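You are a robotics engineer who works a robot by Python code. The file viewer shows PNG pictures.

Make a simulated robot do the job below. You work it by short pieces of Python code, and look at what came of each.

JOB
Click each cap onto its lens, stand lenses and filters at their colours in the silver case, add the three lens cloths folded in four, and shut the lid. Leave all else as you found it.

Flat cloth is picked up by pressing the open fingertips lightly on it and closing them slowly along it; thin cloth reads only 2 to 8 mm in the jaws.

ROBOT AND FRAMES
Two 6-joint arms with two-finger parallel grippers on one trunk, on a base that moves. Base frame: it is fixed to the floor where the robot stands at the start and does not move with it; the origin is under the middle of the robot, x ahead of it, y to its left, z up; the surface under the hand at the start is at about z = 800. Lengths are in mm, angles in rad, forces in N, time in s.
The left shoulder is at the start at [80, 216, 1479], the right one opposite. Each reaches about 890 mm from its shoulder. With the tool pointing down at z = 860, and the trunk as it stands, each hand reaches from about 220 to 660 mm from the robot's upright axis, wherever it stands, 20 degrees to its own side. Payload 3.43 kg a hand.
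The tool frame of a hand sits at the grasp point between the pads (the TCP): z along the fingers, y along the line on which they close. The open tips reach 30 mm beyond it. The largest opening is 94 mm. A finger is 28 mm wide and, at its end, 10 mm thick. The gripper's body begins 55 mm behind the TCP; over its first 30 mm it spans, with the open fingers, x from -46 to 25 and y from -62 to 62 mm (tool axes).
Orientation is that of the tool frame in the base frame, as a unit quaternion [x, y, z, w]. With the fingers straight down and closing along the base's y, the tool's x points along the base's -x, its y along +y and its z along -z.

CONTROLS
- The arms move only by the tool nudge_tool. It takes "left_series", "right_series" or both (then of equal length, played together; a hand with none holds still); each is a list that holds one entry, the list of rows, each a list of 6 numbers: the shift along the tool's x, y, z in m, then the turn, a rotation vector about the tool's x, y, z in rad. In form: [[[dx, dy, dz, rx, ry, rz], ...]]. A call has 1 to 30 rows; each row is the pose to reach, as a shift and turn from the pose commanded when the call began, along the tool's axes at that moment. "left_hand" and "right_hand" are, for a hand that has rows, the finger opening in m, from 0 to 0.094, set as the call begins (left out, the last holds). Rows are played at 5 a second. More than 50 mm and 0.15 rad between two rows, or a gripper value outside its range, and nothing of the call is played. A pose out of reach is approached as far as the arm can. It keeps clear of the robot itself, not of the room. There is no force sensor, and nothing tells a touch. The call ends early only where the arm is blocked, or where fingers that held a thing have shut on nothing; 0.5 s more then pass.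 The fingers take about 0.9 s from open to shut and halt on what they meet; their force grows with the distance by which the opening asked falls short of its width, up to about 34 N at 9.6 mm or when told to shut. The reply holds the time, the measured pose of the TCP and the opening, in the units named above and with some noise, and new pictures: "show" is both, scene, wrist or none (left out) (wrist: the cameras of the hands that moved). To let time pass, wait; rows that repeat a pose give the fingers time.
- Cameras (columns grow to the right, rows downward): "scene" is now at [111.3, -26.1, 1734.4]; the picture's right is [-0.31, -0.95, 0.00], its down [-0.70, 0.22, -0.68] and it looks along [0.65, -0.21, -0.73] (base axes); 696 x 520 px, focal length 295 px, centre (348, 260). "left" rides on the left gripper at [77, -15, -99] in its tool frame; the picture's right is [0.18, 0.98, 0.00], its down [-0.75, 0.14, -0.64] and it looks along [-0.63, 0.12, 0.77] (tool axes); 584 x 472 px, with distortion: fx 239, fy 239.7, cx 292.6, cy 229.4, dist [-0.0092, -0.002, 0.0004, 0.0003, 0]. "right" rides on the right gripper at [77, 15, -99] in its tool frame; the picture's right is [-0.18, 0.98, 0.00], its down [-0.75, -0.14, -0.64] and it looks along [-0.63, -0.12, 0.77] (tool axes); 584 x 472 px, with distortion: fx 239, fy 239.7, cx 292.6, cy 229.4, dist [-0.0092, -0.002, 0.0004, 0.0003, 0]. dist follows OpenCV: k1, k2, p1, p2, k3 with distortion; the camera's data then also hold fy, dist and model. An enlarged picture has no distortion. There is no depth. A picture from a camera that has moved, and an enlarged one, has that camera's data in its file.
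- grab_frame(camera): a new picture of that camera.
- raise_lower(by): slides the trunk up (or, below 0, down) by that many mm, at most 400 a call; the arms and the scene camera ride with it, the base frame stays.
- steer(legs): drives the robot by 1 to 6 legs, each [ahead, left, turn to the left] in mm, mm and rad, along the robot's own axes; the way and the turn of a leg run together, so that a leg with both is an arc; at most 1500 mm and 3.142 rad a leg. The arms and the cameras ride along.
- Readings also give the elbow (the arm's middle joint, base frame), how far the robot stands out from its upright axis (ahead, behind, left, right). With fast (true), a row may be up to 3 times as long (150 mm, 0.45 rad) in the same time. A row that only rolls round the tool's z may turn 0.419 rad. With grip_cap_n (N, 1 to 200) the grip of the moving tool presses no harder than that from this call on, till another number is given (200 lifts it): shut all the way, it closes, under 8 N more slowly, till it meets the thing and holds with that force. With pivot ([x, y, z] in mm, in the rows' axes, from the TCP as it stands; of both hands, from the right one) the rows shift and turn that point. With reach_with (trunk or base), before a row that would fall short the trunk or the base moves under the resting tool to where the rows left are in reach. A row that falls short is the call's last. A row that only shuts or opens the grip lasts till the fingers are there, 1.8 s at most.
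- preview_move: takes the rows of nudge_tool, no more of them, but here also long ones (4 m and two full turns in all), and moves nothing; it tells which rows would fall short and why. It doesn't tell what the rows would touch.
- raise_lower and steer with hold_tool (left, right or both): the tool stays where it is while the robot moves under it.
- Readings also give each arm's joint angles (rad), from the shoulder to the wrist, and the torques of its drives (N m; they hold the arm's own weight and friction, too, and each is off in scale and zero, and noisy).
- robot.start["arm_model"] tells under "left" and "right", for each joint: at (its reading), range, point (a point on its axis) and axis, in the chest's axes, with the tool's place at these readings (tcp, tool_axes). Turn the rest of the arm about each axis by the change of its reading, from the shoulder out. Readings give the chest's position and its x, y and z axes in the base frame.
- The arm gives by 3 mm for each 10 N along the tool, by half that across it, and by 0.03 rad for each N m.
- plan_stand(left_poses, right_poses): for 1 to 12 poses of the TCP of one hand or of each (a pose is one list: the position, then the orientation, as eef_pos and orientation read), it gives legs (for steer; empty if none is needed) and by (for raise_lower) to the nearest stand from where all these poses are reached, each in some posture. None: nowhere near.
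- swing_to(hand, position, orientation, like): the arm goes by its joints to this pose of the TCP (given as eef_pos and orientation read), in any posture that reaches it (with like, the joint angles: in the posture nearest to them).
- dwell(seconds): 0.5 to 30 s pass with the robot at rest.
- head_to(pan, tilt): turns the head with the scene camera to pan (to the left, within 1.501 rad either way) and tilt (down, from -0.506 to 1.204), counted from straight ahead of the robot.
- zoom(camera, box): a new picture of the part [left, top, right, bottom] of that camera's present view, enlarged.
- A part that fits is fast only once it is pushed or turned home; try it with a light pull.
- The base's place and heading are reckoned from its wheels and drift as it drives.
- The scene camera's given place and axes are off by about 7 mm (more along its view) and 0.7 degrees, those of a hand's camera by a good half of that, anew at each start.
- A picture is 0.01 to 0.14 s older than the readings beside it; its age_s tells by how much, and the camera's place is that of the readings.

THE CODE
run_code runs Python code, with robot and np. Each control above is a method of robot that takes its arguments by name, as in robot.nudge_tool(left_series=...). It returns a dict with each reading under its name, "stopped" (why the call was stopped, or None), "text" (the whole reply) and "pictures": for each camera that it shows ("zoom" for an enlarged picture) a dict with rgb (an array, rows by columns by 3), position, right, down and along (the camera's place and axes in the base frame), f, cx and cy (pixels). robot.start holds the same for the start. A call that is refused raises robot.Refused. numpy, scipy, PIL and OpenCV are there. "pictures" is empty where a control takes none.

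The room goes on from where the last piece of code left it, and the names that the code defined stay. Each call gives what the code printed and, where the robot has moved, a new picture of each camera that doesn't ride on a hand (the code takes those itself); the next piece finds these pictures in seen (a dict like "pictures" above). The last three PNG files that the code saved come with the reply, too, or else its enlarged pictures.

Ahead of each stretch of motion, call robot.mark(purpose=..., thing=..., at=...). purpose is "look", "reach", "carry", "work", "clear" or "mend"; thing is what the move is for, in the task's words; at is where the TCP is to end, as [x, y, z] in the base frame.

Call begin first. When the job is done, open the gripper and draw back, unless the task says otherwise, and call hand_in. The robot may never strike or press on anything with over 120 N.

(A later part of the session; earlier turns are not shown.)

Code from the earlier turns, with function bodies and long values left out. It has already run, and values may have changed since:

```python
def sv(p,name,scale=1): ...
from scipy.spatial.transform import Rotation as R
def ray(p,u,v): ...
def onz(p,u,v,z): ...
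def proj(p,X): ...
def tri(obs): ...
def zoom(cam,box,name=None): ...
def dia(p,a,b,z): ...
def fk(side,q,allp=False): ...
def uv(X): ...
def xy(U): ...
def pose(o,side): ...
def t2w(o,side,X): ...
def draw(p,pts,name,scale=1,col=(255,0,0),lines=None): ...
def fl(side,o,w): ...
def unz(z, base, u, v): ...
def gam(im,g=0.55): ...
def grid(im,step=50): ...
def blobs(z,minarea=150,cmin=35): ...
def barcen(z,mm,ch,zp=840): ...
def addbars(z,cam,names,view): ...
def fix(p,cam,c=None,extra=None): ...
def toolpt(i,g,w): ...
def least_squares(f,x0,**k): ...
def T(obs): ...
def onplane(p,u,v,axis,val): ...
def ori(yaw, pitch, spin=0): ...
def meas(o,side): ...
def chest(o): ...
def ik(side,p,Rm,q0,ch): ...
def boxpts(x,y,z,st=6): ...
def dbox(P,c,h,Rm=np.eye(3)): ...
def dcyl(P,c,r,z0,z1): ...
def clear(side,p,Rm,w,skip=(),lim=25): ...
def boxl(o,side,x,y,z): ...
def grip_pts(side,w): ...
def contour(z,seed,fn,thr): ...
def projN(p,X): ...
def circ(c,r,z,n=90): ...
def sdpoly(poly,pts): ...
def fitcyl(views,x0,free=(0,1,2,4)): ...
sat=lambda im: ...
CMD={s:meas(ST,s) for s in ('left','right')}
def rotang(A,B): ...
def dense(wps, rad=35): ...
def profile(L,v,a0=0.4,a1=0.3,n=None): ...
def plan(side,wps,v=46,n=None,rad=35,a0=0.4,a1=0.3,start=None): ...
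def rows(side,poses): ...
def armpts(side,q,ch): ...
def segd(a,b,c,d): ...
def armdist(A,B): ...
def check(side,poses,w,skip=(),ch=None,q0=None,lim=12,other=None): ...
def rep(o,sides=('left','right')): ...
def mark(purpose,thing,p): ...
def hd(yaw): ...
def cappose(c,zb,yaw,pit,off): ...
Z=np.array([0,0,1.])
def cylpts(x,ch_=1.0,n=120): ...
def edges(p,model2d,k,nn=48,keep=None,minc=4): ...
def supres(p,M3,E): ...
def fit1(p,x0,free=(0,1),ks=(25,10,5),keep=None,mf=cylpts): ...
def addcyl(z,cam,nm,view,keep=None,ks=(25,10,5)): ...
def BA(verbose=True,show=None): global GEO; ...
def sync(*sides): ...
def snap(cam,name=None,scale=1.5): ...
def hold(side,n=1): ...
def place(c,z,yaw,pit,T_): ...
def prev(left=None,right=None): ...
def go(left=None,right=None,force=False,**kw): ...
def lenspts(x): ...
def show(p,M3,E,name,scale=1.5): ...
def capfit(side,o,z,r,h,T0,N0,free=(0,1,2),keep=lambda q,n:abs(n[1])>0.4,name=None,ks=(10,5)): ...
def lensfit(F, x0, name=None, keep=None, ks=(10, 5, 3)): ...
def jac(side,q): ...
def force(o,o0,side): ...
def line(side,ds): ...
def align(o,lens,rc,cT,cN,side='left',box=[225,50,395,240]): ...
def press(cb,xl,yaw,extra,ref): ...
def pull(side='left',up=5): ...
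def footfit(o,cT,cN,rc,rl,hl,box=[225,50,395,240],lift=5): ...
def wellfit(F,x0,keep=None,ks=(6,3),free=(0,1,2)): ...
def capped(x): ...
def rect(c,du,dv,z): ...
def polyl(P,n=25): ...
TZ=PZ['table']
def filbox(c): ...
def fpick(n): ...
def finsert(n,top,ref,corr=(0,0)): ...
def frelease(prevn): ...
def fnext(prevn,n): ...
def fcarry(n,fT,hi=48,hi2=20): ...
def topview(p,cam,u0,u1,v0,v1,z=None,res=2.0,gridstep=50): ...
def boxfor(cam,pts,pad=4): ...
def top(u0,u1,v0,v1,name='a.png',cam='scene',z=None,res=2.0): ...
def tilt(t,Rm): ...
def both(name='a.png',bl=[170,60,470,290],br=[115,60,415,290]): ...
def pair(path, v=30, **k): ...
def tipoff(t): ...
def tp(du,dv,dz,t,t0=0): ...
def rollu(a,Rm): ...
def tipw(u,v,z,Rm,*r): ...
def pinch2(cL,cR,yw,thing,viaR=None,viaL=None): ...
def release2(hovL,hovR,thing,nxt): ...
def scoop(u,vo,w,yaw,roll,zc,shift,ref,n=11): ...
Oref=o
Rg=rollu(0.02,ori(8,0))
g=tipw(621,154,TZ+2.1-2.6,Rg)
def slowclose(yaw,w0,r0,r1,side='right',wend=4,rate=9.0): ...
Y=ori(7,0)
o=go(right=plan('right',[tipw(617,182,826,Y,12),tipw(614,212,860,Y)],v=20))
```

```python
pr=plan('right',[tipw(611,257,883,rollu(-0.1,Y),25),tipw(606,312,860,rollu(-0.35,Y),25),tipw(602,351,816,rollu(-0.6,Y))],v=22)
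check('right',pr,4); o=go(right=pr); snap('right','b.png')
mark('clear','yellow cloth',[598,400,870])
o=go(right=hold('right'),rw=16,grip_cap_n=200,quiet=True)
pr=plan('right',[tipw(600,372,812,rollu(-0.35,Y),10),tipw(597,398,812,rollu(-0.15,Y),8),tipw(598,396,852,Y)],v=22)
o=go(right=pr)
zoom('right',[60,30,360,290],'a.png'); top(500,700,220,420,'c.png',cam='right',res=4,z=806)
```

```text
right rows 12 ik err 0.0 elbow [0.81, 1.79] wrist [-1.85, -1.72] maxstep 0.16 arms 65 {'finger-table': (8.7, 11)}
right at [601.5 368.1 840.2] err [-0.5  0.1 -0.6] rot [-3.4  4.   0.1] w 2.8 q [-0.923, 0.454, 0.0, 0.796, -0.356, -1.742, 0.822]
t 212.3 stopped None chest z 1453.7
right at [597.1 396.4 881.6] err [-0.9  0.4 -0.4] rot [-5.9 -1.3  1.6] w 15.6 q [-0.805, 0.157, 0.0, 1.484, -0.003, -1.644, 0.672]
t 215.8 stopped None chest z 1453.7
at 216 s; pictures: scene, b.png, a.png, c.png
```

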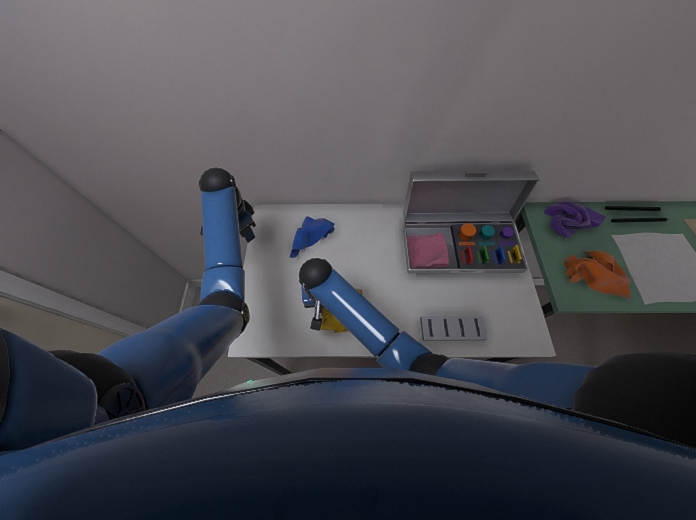

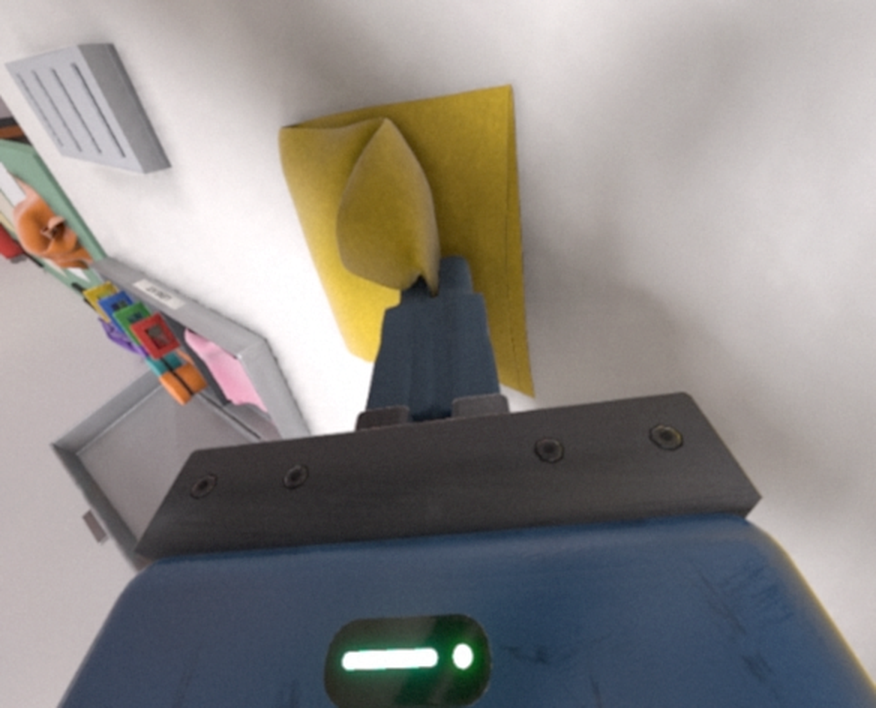

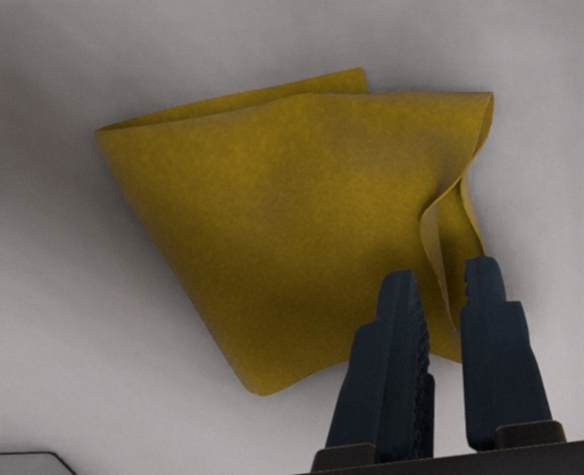

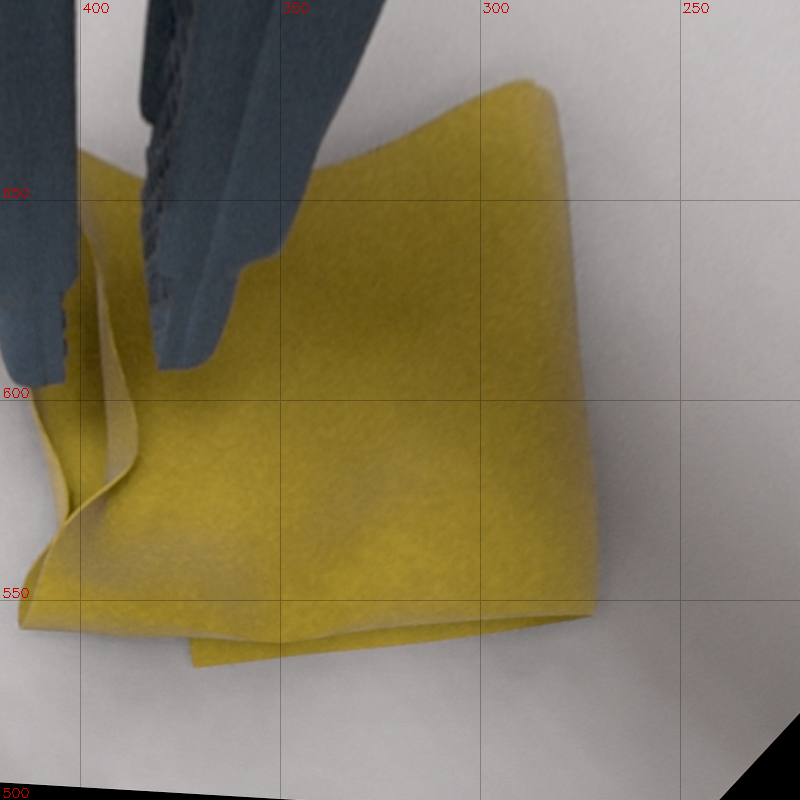

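```python
hov=tipw(604,287,838,rollu(0.03,ori(6,0)))
pr=plan('right',[(hov[0]+[0,25,12],hov[1],14),hov],v=40)
mark('reach','folded yellow cloth, at its crease',hov[0]-34*Z)
o=go(right=pr,rw=68); Oref=o
zoom('right',[140,30,520,290],'a.png'); top(500,700,230,430,'b.png',cam='right',res=4,z=806); top(500,700,230,430,'c.png',res=4,z=806)
```

```text
right at [603.9 286.1 867.7] err [-0.1  0.  -0.3] rot [0.2 2.2 3. ] w 68.0 q [-0.548, -0.031, 0.0, 1.663, 0.026, -1.618, 0.436]
t 217.2 stopped None chest z 1453.7
at 217 s; pictures: scene, a.png, b.png, c.png
```

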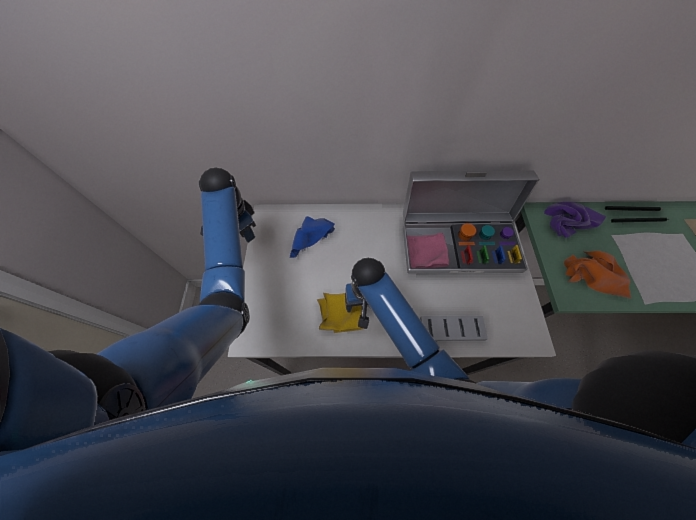

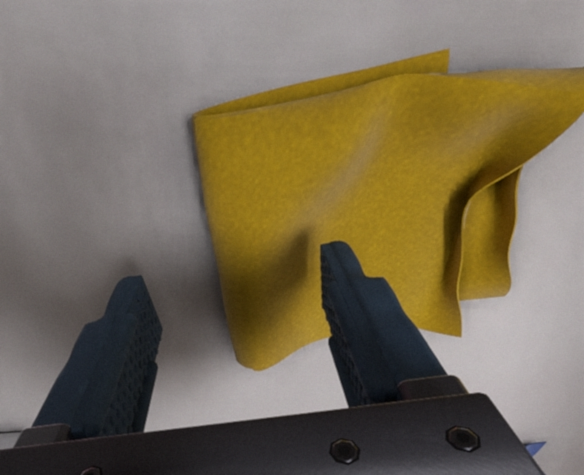

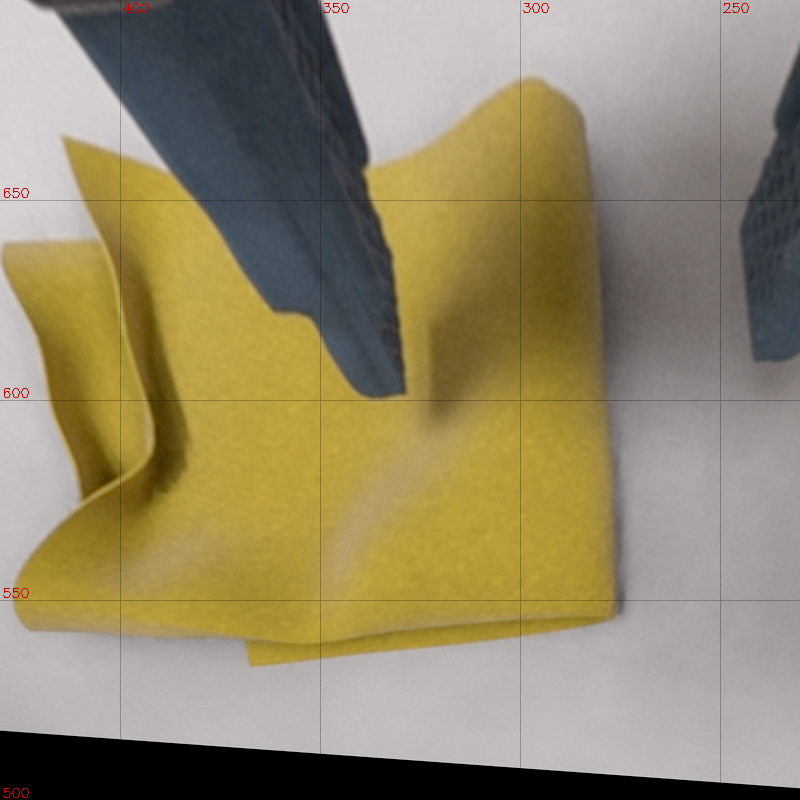

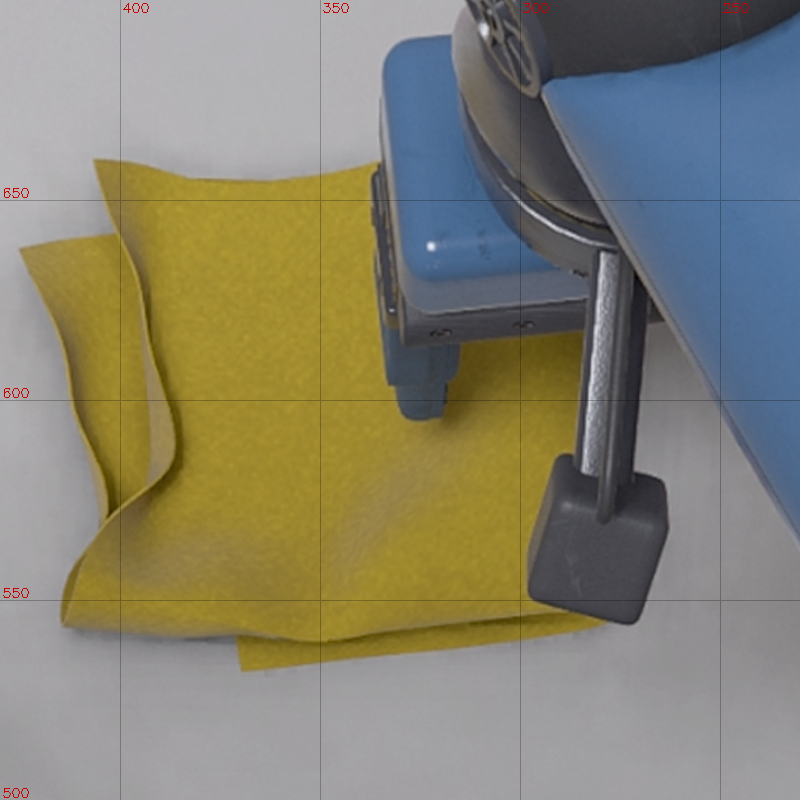

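```python
import inspect
print(CMD)
snap('scene','s0.png'); snap('right','r0.png')
top(480,1000,130,680,'t0.png')
```

```text
{'left': (array([800., 630., 950.]), array([[-0.7,  0.7, -0. ],
       [ 0.7,  0.7,  0. ],
       [ 0. , -0. , -1. ]])), 'right': (array([604. , 286.1, 868. ]), array([[-1. , -0.1,  0. ],
       [-0.1,  1. ,  0. ],
       [-0. ,  0. , -1. ]]))}
at 217 s; pictures: s0.png, r0.png, t0.png
```

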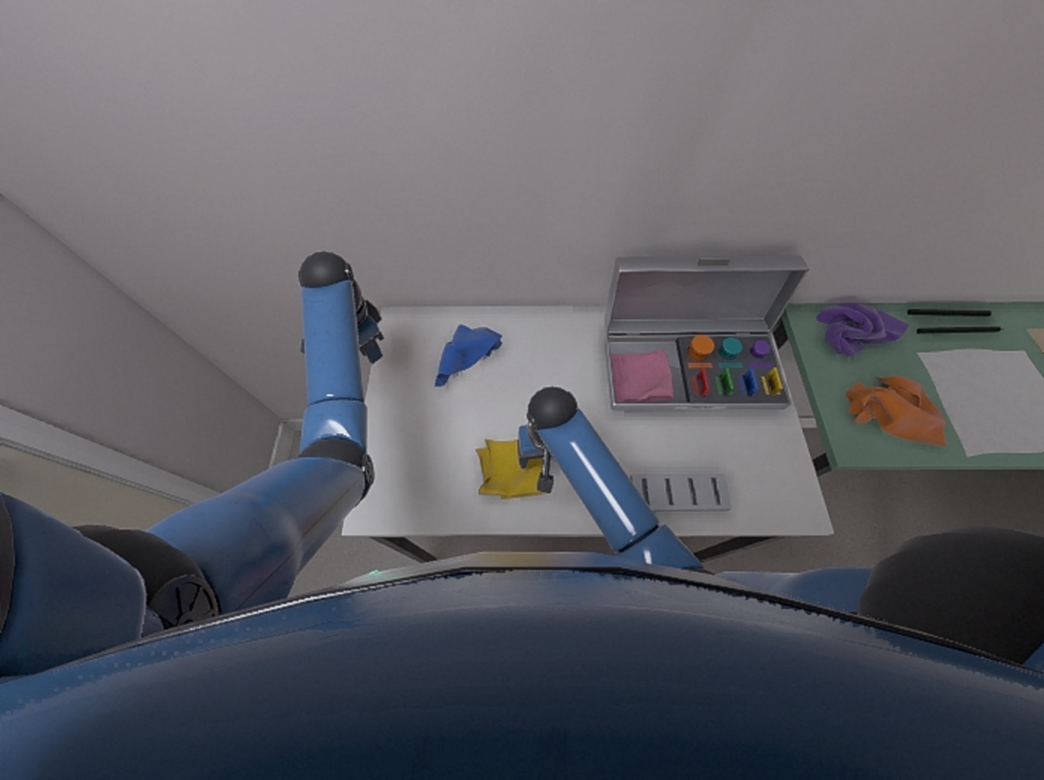

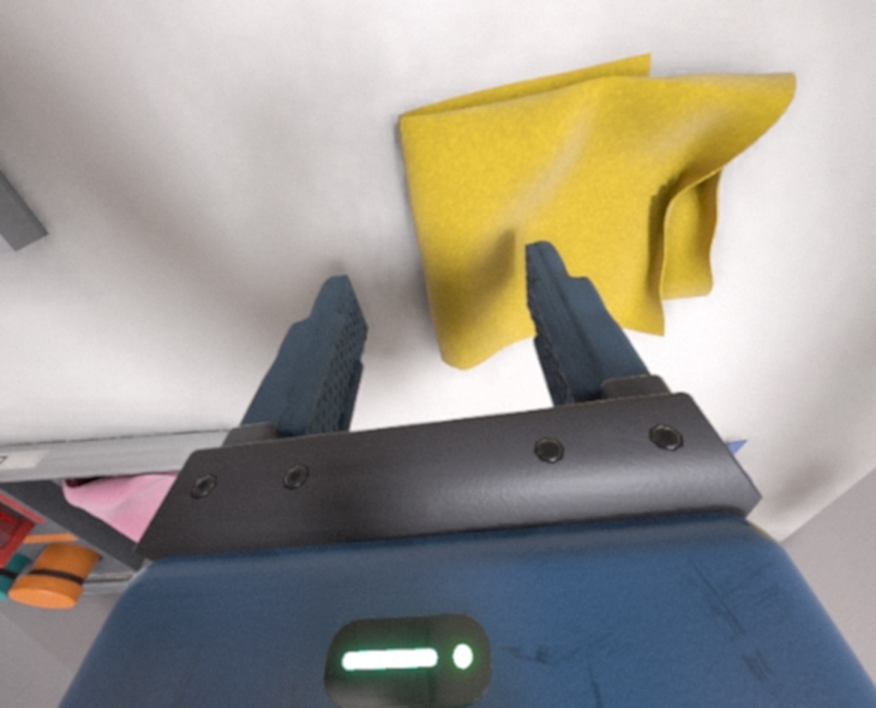

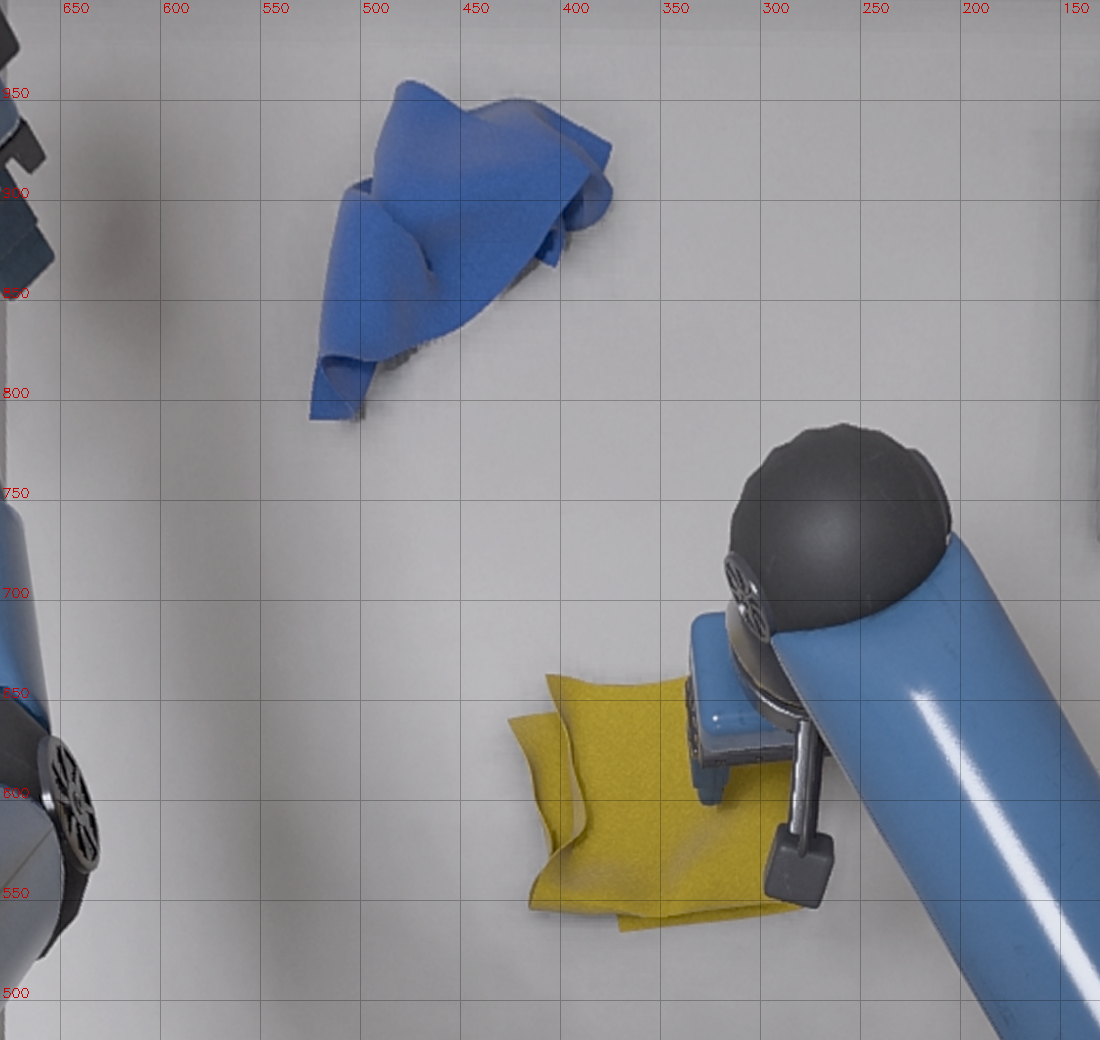

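```python
Rg=rollu(0.03,ori(6,0)); g=tipw(604,287,TZ+0.8,Rg)
mark('reach','yellow lens cloth',g[0])
o=go(right=plan('right',[g],v=16,a1=0.22),rw=68,grip_cap_n=200)
print(force(o,Oref,'right')[0],o['right_gripper_width'],meas(o,'right')[0])
zoom('right',[160,10,560,310],'a.png')
```

```text
right at [603.5 286.4 831.6] err [-0.5  0.3  1.8] rot [-1.4 -0.2  4.9] w 68.0 q [-0.55, -0.019, 0.0, 1.534, 0.024, -1.501, 0.435]
t 218.6 stopped None chest z 1453.9
[ 2.4  2.2 -8.9] 68.0 [603.5 286.4 831.6]
at 219 s; pictures: scene, a.png
```

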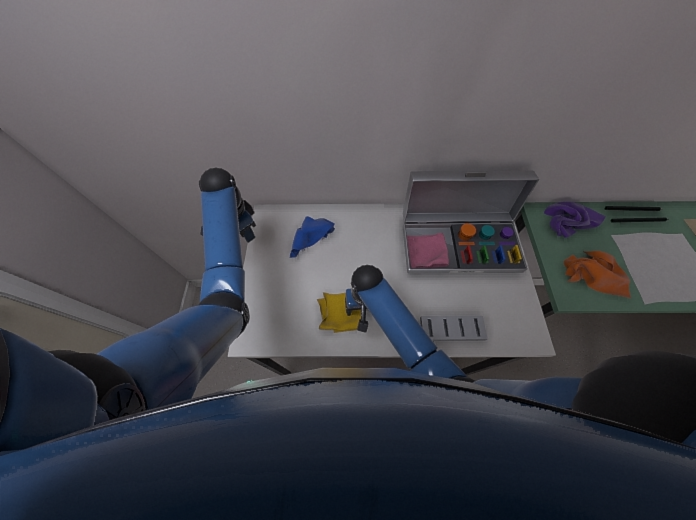

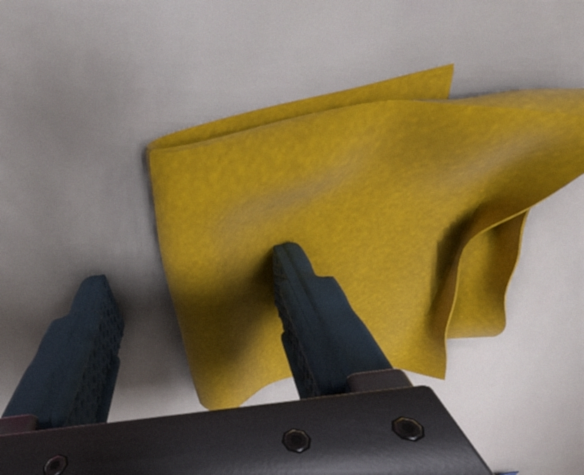

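```python
mark('work','yellow lens cloth',CMD['right'][0])
o=go(right=hold('right',4),rw=0,grip_cap_n=7)
print(force(o,Oref,'right')[0],o['right_gripper_width'],meas(o,'right')[0])
zoom('right',[160,10,560,310],'a.png'); top(500,720,220,460,'b.png',res=3)
```

```text
right at [603.7 286.9 832.4] err [-0.3  0.8  2.6] rot [-2.9 -2.5 -1.1] w 14.0 q [-0.553, -0.021, 0.0, 1.539, 0.021, -1.503, 0.443]
t 223.8 stopped None chest z 1453.7
[ 1.   1.5 -8.7] 14.0 [603.7 286.9 832.4]
at 225 s; pictures: scene, a.png, b.png
```

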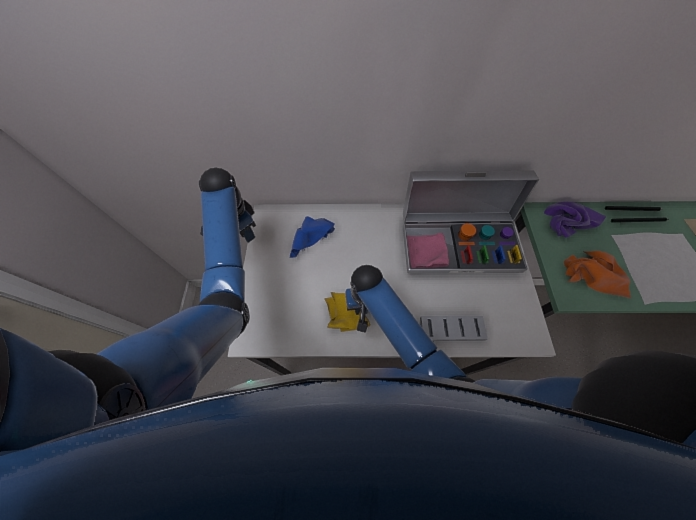

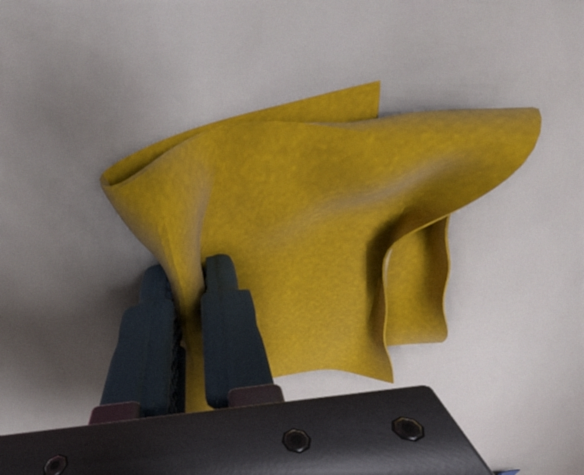

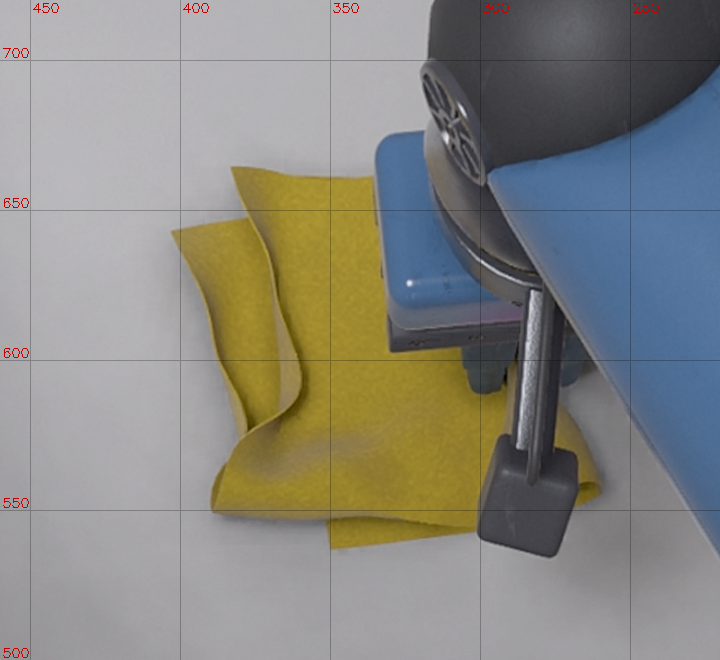

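```python
zs=zoom('scene',boxfor('scene',[(u,v,TZ) for u in (520,680) for v in (300,430)]),'a.png')
zr=zoom('right',[330,40,560,290],'b.png')
print(zs['rgb'].shape,zr['rgb'].shape)
```

```text
(520, 696, 3) (475, 584, 3)
at 229 s; pictures: a.png, b.png
```

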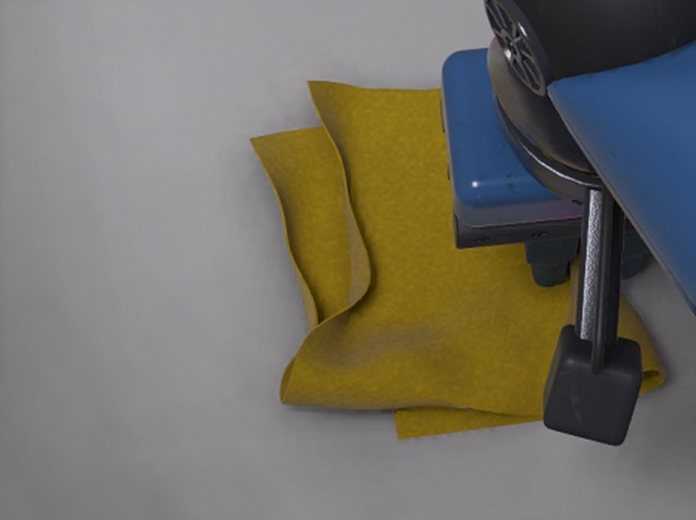

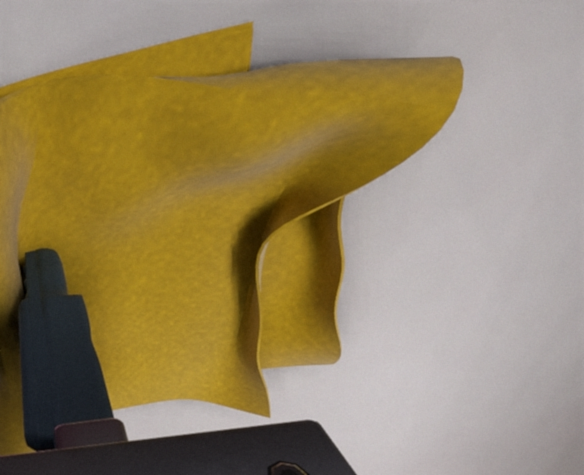

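```python
A=fix(zs,'scene'); B=fix(zr,'right')
for n,a,b in [('bottom corner',(398,438),(253,22)),('flap near corner',(283,402),(458,58)),('top far corner',(308,81),(270,416)),('2nd far corner',(250,139),(339,361)),('curl',(366,291),(262,245))]:
    X,e=T([(A,*a),(B,*b)]); print(n,np.round(X,1),np.round(e,1))
# hems by epipolar matching
def hem(ptsA,ptsB):
    def dens(p):
        p=np.array(p,float); s=np.r_[0,np.cumsum(np.linalg.norm(np.diff(p,axis=0),axis=1))]; t=np.linspace(0,s[-1],120); return np.c_[np.interp(t,s,p[:,0]),np.interp(t,s,p[:,1])]
    Bd=dens(ptsB)
    for a in ptsA:
        r=[T([(A,*a),(B,*b)]) for b in Bd]; k=int(np.argmin([np.max(np.abs(e)) for X,e in r])); print(a,np.round(r[k][0],1),np.round(r[k][1],1))
hem([(283,400),(284,373),(300,348),(318,326),(350,308),(362,285),(358,240),(346,185),(328,130),(308,81)],[(458,58),(463,80),(450,125),(400,168),(342,198),(290,220),(266,240),(258,275),(260,330),(260,375),(270,416)])
print()
hem([(317,322),(308,290),(292,255),(284,212),(268,175),(250,139)],[(343,200),(340,225),(344,260),(337,305),(340,340),(339,361)])
```

```text
bottom corner [536.5 349.8 801.9] [0.1 0.1]
flap near corner [544.7 387.2 818.9] [0.2 0.2]
top far corner [657.  381.8 817.7] [0.3 0.3]
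2nd far corner [637.2 402.2 812.4] [0.9 0.9]
curl [584.1 359.8 816.4] [1.8 1.8]
(283, 400) [545.  387.2 819.1] [0.1 0.1]
(284, 373) [552.5 386.7 824.5] [0.2 0.2]
(300, 348) [560.1 381.4 827.5] [0. 0.]
(318, 326) [568.7 375.9 823.5] [0.1 0.1]
(350, 308) [574.9 365.5 822. ] [0.1 0.1]
(362, 285) [585.3 361.9 814. ] [0.1 0.1]
(358, 240) [600.8 363.4 814.9] [0.2 0.2]
(346, 185) [619.4 367.9 817. ] [0.2 0.2]
(328, 130) [639.5 374.5 816.5] [0.1 0.1]
(308, 81) [657.  381.8 817.7] [0.3 0.3]

(317, 322) [573.1 376.4 817.3] [1.4 1.4]
(308, 290) [583.2 380.1 815.5] [0. 0.]
(292, 255) [595.4 385.8 815.3] [0.1 0.1]
(284, 212) [609.9 388.8 817.1] [0.1 0.1]
(268, 175) [623.1 394.7 817.3] [0.1 0.1]
(250, 139) [637.2 402.2 812.4] [0.9 0.9]
at 229 s; pictures: none, as the robot has not moved
```

```python
sync('right')
Rg=rollu(-0.06,ori(10,0)); hv=tipw(592,377,834,Rg)
p0,R0=CMD['right']
pr=plan('right',[(p0+[0,0,44],R0,18),(hv[0]+[0,-12,12],Rg,12),hv],v=34,a0=0.3)
check('right',pr,40,('table',))
mark('mend','yellow lens cloth',tipw(592,377,800,Rg)[0])
o=go(right=pr,rw=40,grip_cap_n=200); Oref=o
zr=zoom('right',[100,20,480,320],'a.png'); top(500,720,200,440,'b.png',res=3)
```

```text
right rows 7 ik err 0.0 elbow [1.45, 1.67] wrist [-1.67, -1.53] maxstep 0.09 arms 102 {}
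right at [592.  378.5 861.3] err [-0.  -0.3 -2.6] rot [1.8 2.3 1.2] w 40.0 q [-0.801, 0.138, 0.0, 1.443, -0.04, -1.623, 0.618]
t 231.0 stopped None chest z 1453.7
at 231 s; pictures: scene, a.png, b.png
```

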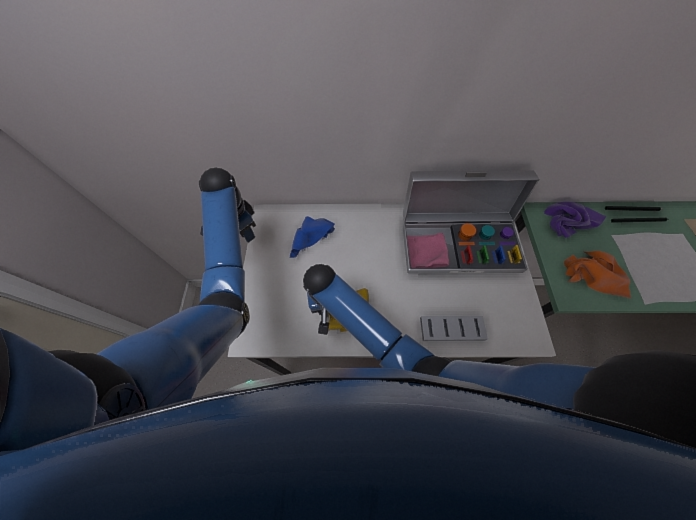

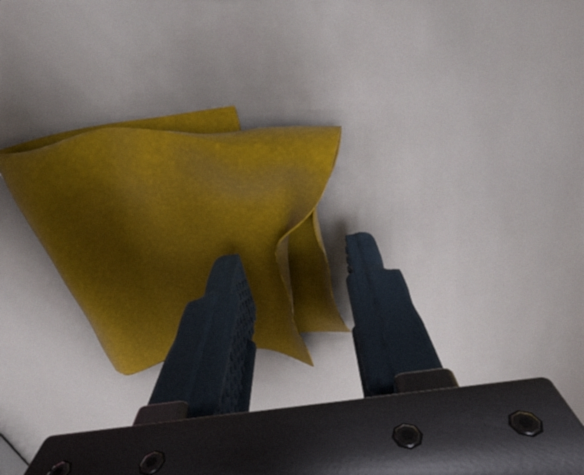

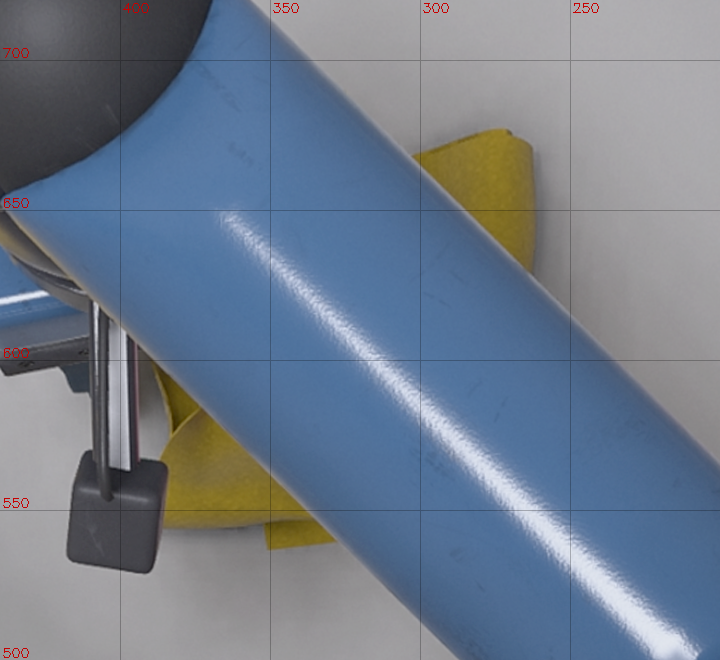

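```python
B2=fix(zr,'right')
for n,p,z in [('bottom corner',(234,106),802),('flap near',(341,127),819),('top far',(313,366),817.7),('2nd far',(350,331),812.4),('curl',(277,245),816),('low hem',(326,260),816),('low hem2',(333,300),817),('up hem',(291,300),816)]:
    print(n,np.round(uv(onz(B2,*p,z)),1))
```

```text
bottom corner [536.6 351.6 802. ]
flap near [540.3 391.3 819. ]
top far [658.4 384.2 817.7]
2nd far [636.7 403.1 812.4]
curl [586.2 367.1 816. ]
low hem [593.  388.5 816. ]
low hem2 [613.8 392.8 817. ]
up hem [615.1 372.6 816. ]
at 231 s; pictures: none, as the robot has not moved
```

```python
def slowclose2(yaw,w0,r0,r1,sgn=1,side='right',wend=4,rate=9.0,pic=None):
    p0,R0_=CMD[side]; tip0=p0+R0_@[0,0,30]; dv=sgn*R.from_euler('z',yaw,degrees=True).apply([0,1,0]); done=0.; w=w0
    for stage in range(3):
        rem=w-wend
        if rem<3: break
        n=int(np.clip(rem/rate*5,3,11)); tgt=min((w0-wend)/2,(w0-w)/2+rate*n/5/2+0.8)
        ps=[]
        for s in np.linspace(done,tgt,n+1)[1:]:
            Rm=rollu(r0+(r1-r0)*(s/((w0-wend)/2))**2,ori(yaw,0)); ps.append((tip0+dv*s-Rm@[0,0,30],Rm))
        o=go(**{side:ps,side[0]+'w':0},grip_cap_n=7,quiet=True); done=tgt; w=o[side+'_gripper_width']; print('shift',round(done,1),'w',w,'z',meas(o,side)[0][2].round(1),o['clock'])
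    return o
Rg=rollu(-0.05,ori(10,0)); g=tipw(592,378,TZ+0.8,Rg)
o=go(right=plan('right',[g],v=14,a1=0.22),rw=40,grip_cap_n=200)
print(force(o,Oref,'right')[0],o['right_gripper_width'],meas(o,'right')[0])
zoom('right',[100,20,480,320],'a.png')
o=slowclose2(10,40,-0.05,-0.08,sgn=-1)
o=go(right=hold('right'),rw=0,grip_cap_n=20,quiet=True); print(o['right_gripper_width'])
zoom('right',[100,20,480,320],'b.png')
```

```text
right at [591.5 379.4 831.8] err [-0.5 -0.1  2. ] rot [ 3.  -1.2  1.4] w 40.0 q [-0.799, 0.15, 0.0, 1.332, -0.033, -1.517, 0.62]
t 232.3 stopped None chest z 1454.0
[  1.5   3.2 -12.2] 40.0 [591.5 379.4 831.8]
shift 10.7 w 8.0 z 832.1 236.3
shift 18.0 w 8.0 z 832.0 237.2
shift 18.0 w 8.0 z 832.0 237.8
3.6
at 239 s; pictures: scene, a.png, b.png
```

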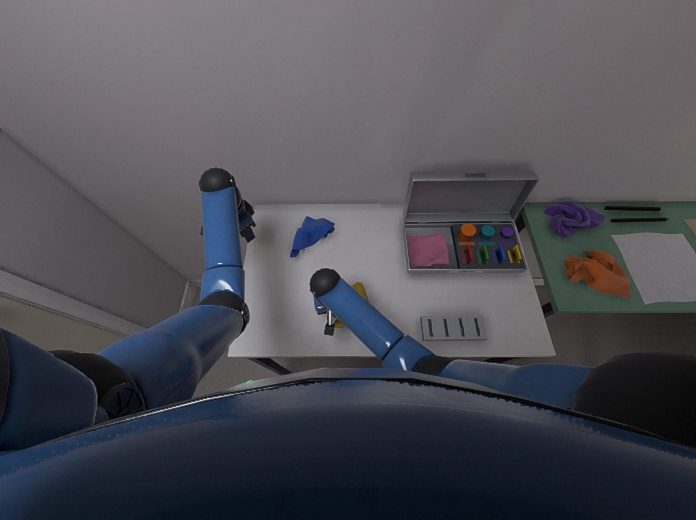

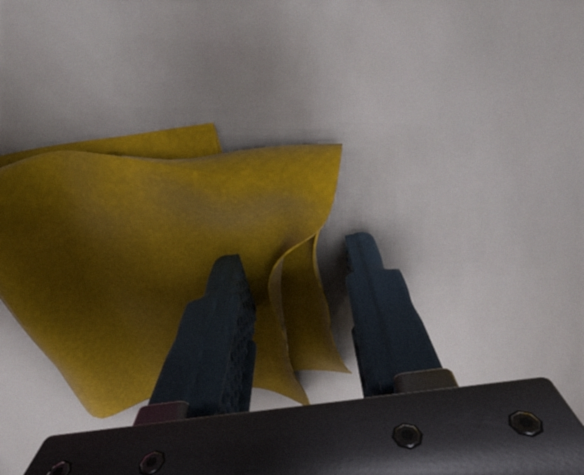

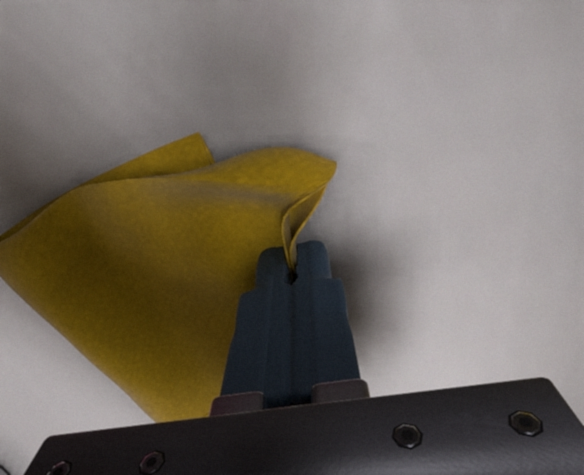

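```python
top(490,720,200,440,'a.png',res=3); zr=zoom('right',[0,20,420,340],'b.png'); B2=fix(zr,'right'); print(CMD['right'][0], meas(o,'right')[0])
```

```text
[595.1 362.7 829.7] [596.  364.7 831.9]
at 239 s; pictures: a.png, b.png
```

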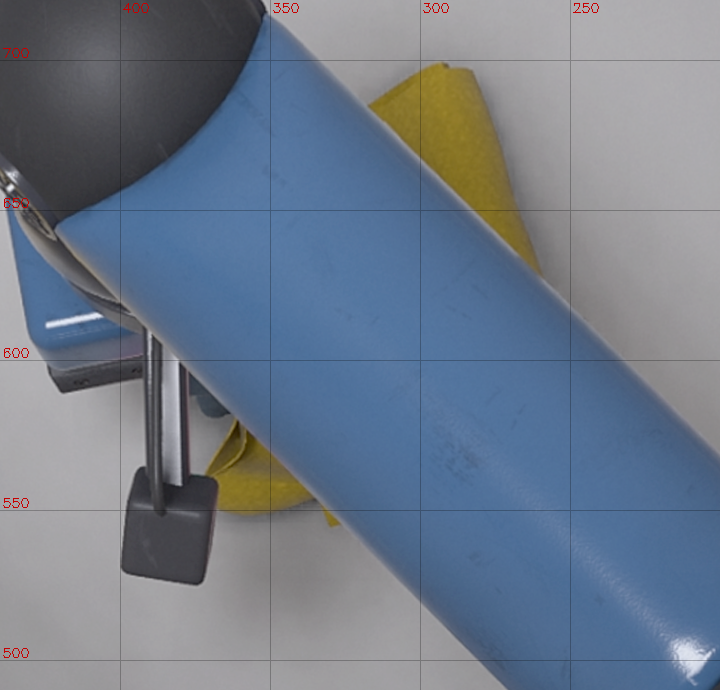

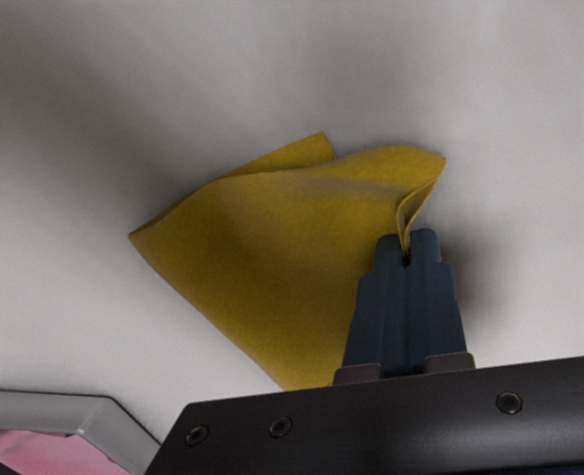

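```python
for n,p,z in [('bottom corner',(323,131),802),('crease near',(129,236),808),('bottom edge',(336,158),802)]:
    print(n,np.round(uv(onz(B2,*p,z)),1))
pr=plan('right',[tipw(597,354,822,rollu(-0.06,ori(13,0)),10),tipw(606,328,858,rollu(0.0,ori(18,0)))],v=22,a1=0.22)
check('right',pr,4,('table',))
o=go(right=pr); print(o['right_gripper_width'])
top(490,720,200,440,'a.png',res=3); zr=zoom('right',[60,0,480,340],'b.png'); B2=fix(zr,'right')
```

```text
bottom corner [543.8 331.5 802. ]
crease near [584.8 237.8 808. ]
bottom edge [552.9 334.8 802. ]
right rows 6 ik err 0.0 elbow [1.38, 1.64] wrist [-1.68, -1.56] maxstep 0.08 arms 126 {}
right at [605.9 327.4 885.4] err [-0.1 -0.6 -2.6] rot [ 3.2  3.1 -2.2] w 2.4 q [-0.653, 0.045, 0.0, 1.632, 0.003, -1.679, 0.333]
t 240.2 stopped None chest z 1453.7
2.4
at 240 s; pictures: scene, a.png, b.png
```

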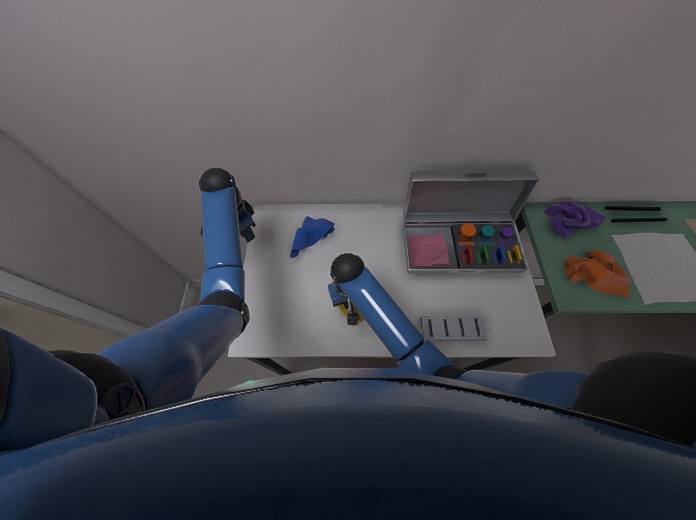

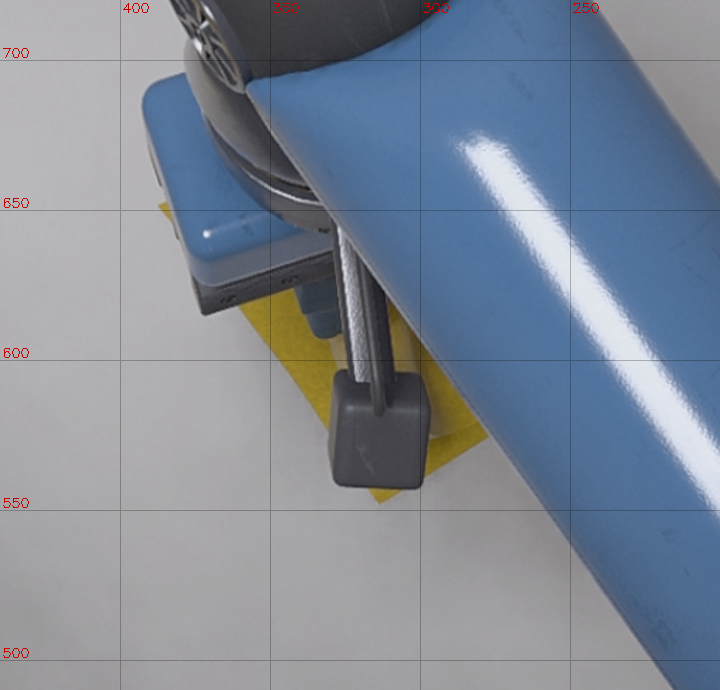

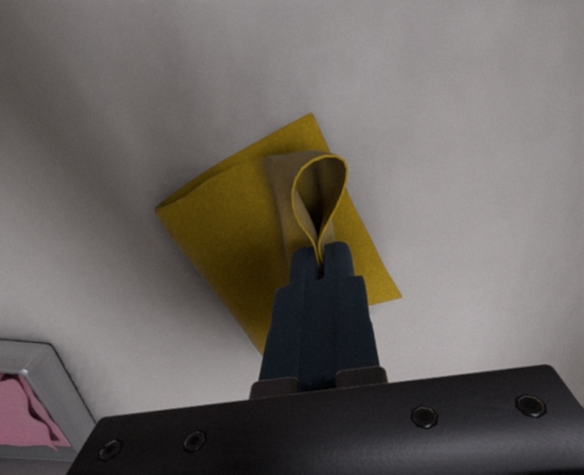

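```python
c1=uv(onz(B2,312,113,802))[:2]; c2=uv(onz(B2,402,297,802))[:2]; cr=uv(onz(B2,156,208,808))[:2]
lat=(c2-c1)/np.linalg.norm(c2-c1); ax=np.array([lat[1],-lat[0]]); yw=np.degrees(np.arctan2(lat[1],lat[0])); mid=(c1+c2)/2
print(c1,c2,np.linalg.norm(c2-c1),yw,'crease s',(cr-mid)@ax,(cr-mid)@lat)
def rolly(a,yaw): return R.from_euler('z',yaw,degrees=True).as_matrix()@rollu(a,ori(0,0))
def PS(s,z,roll,*r,l=-11,yaw=None):
    p=mid+ax*s+lat*l; return tipw(p[0],p[1],TZ+z,rolly(roll,yw if yaw is None else yaw),*r)
pr=plan('right',[PS(62,96,0.0,25,yaw=yw-4),PS(104,104,0.0,20),PS(138,84,0.0)],v=26,a0=0.25,a1=0.22)
pr2=plan('right',[PS(92,72,-0.2,25),PS(50,32,-0.45)],v=22,a0=0.25,a1=0.22,start=pr[-1])
check('right',pr+pr2,4,('table',))
o=go(right=pr+pr2); print(o['right_gripper_width'])
top(520,760,180,420,'a.png',res=3); zr=zoom('right',[60,0,480,340],'b.png'); B2=fix(zr,'right')
```

```text
[552.  314.4] [650.3 386.6] 121.92931771273994 36.2919947877512 crease s 95.33337573561614 -64.70142606773433
right rows 21 ik err 0.0 elbow [1.44, 1.75] wrist [-1.81, -1.62] maxstep 0.11 arms 102 {}
right at [614.2 313.9 854.9] err [-0.  -0.3 -3.1] rot [ 4.7  5.4 -0.5] w 2.4 q [-0.846, 0.077, 0.0, 1.436, -0.435, -1.609, 0.211]
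t 244.6 stopped None chest z 1453.7
2.4
at 245 s; pictures: scene, a.png, b.png
```

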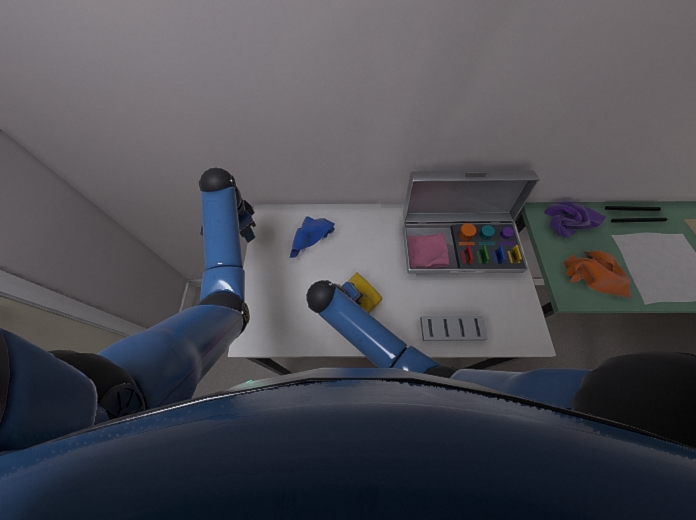

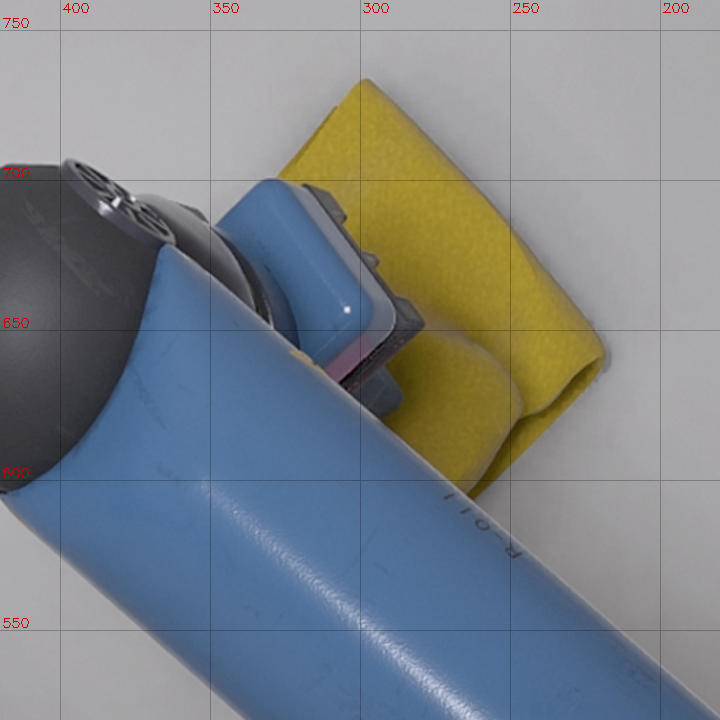

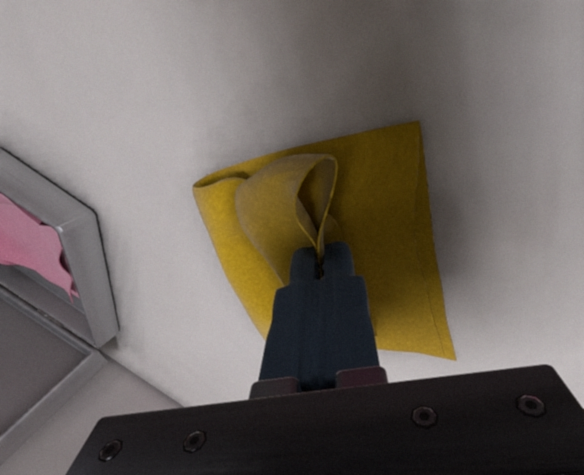

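```python
c1=uv(onz(B2,420,121,802))[:2]; c2=uv(onz(B2,455,360,802))[:2]; cr=uv(onz(B2,193,186,807))[:2]
lat=(c2-c1)/np.linalg.norm(c2-c1); ax=np.array([lat[1],-lat[0]]); yw=np.degrees(np.arctan2(lat[1],lat[0])); mid=(c1+c2)/2
print(c1,c2,np.linalg.norm(c2-c1),yw,'crease s',(cr-mid)@ax,(cr-mid)@lat, 'far crease',(np.array([731,298])-mid)@ax,(np.array([731,298])-mid)@lat)
p,Rm=meas(o,'right'); tip=p+Rm@[0,0,30]; print(tip,(tip[:2]-mid)@ax,(tip[:2]-mid)@lat)
zoom('right',[200,60,360,220],'a.png')
```

```text
[559.5 302. ] [644.7 389.3] 122.01419695058819 45.68241357760129 crease s 120.88668845909949 -63.53832707502819 far crease 125.54234431103633 55.92640258123742
[621.7 303.5 827.8] 43.52481944416081 -16.467698554576984
at 245 s; pictures: a.png
```

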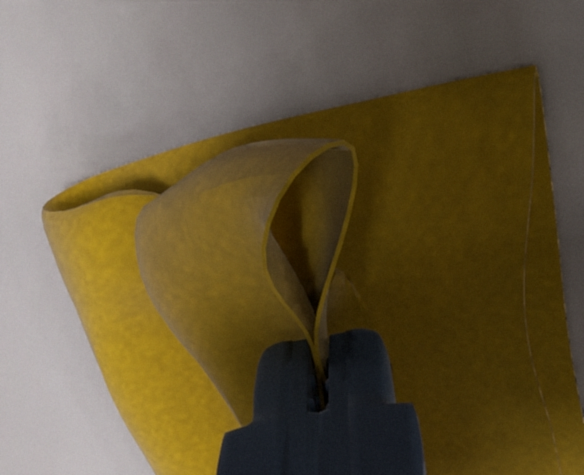

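```python
pr=plan('right',[PS(28,18,-0.6,l=-15,yaw=44)],v=14,a0=0.25,a1=0.22)
check('right',pr,4,()); print(prev(None,pr)[:200])
o=go(right=pr); print(o['right_gripper_width'])
top(520,760,180,420,'a.png',res=3); zr=zoom('right',[140,40,440,284],'b.png'); B2=fix(zr,'right')
```

```text
right rows 9 ik err 0.0 elbow [1.34, 1.44] wrist [-1.61, -1.56] maxstep 0.03 arms 88 {'finger-table': (10.7, 8)}
every row is in reach
right at [599.9 327.3 838.8] err [-0.  -0.3 -3. ] rot [ 2.9 10.1 -1.5] w 2.4 q [-0.974, 0.082, 0.0, 1.332, -0.578, -1.553, 0.251]
t 246.7 stopped None chest z 1453.7
2.4
at 247 s; pictures: scene, a.png, b.png
```

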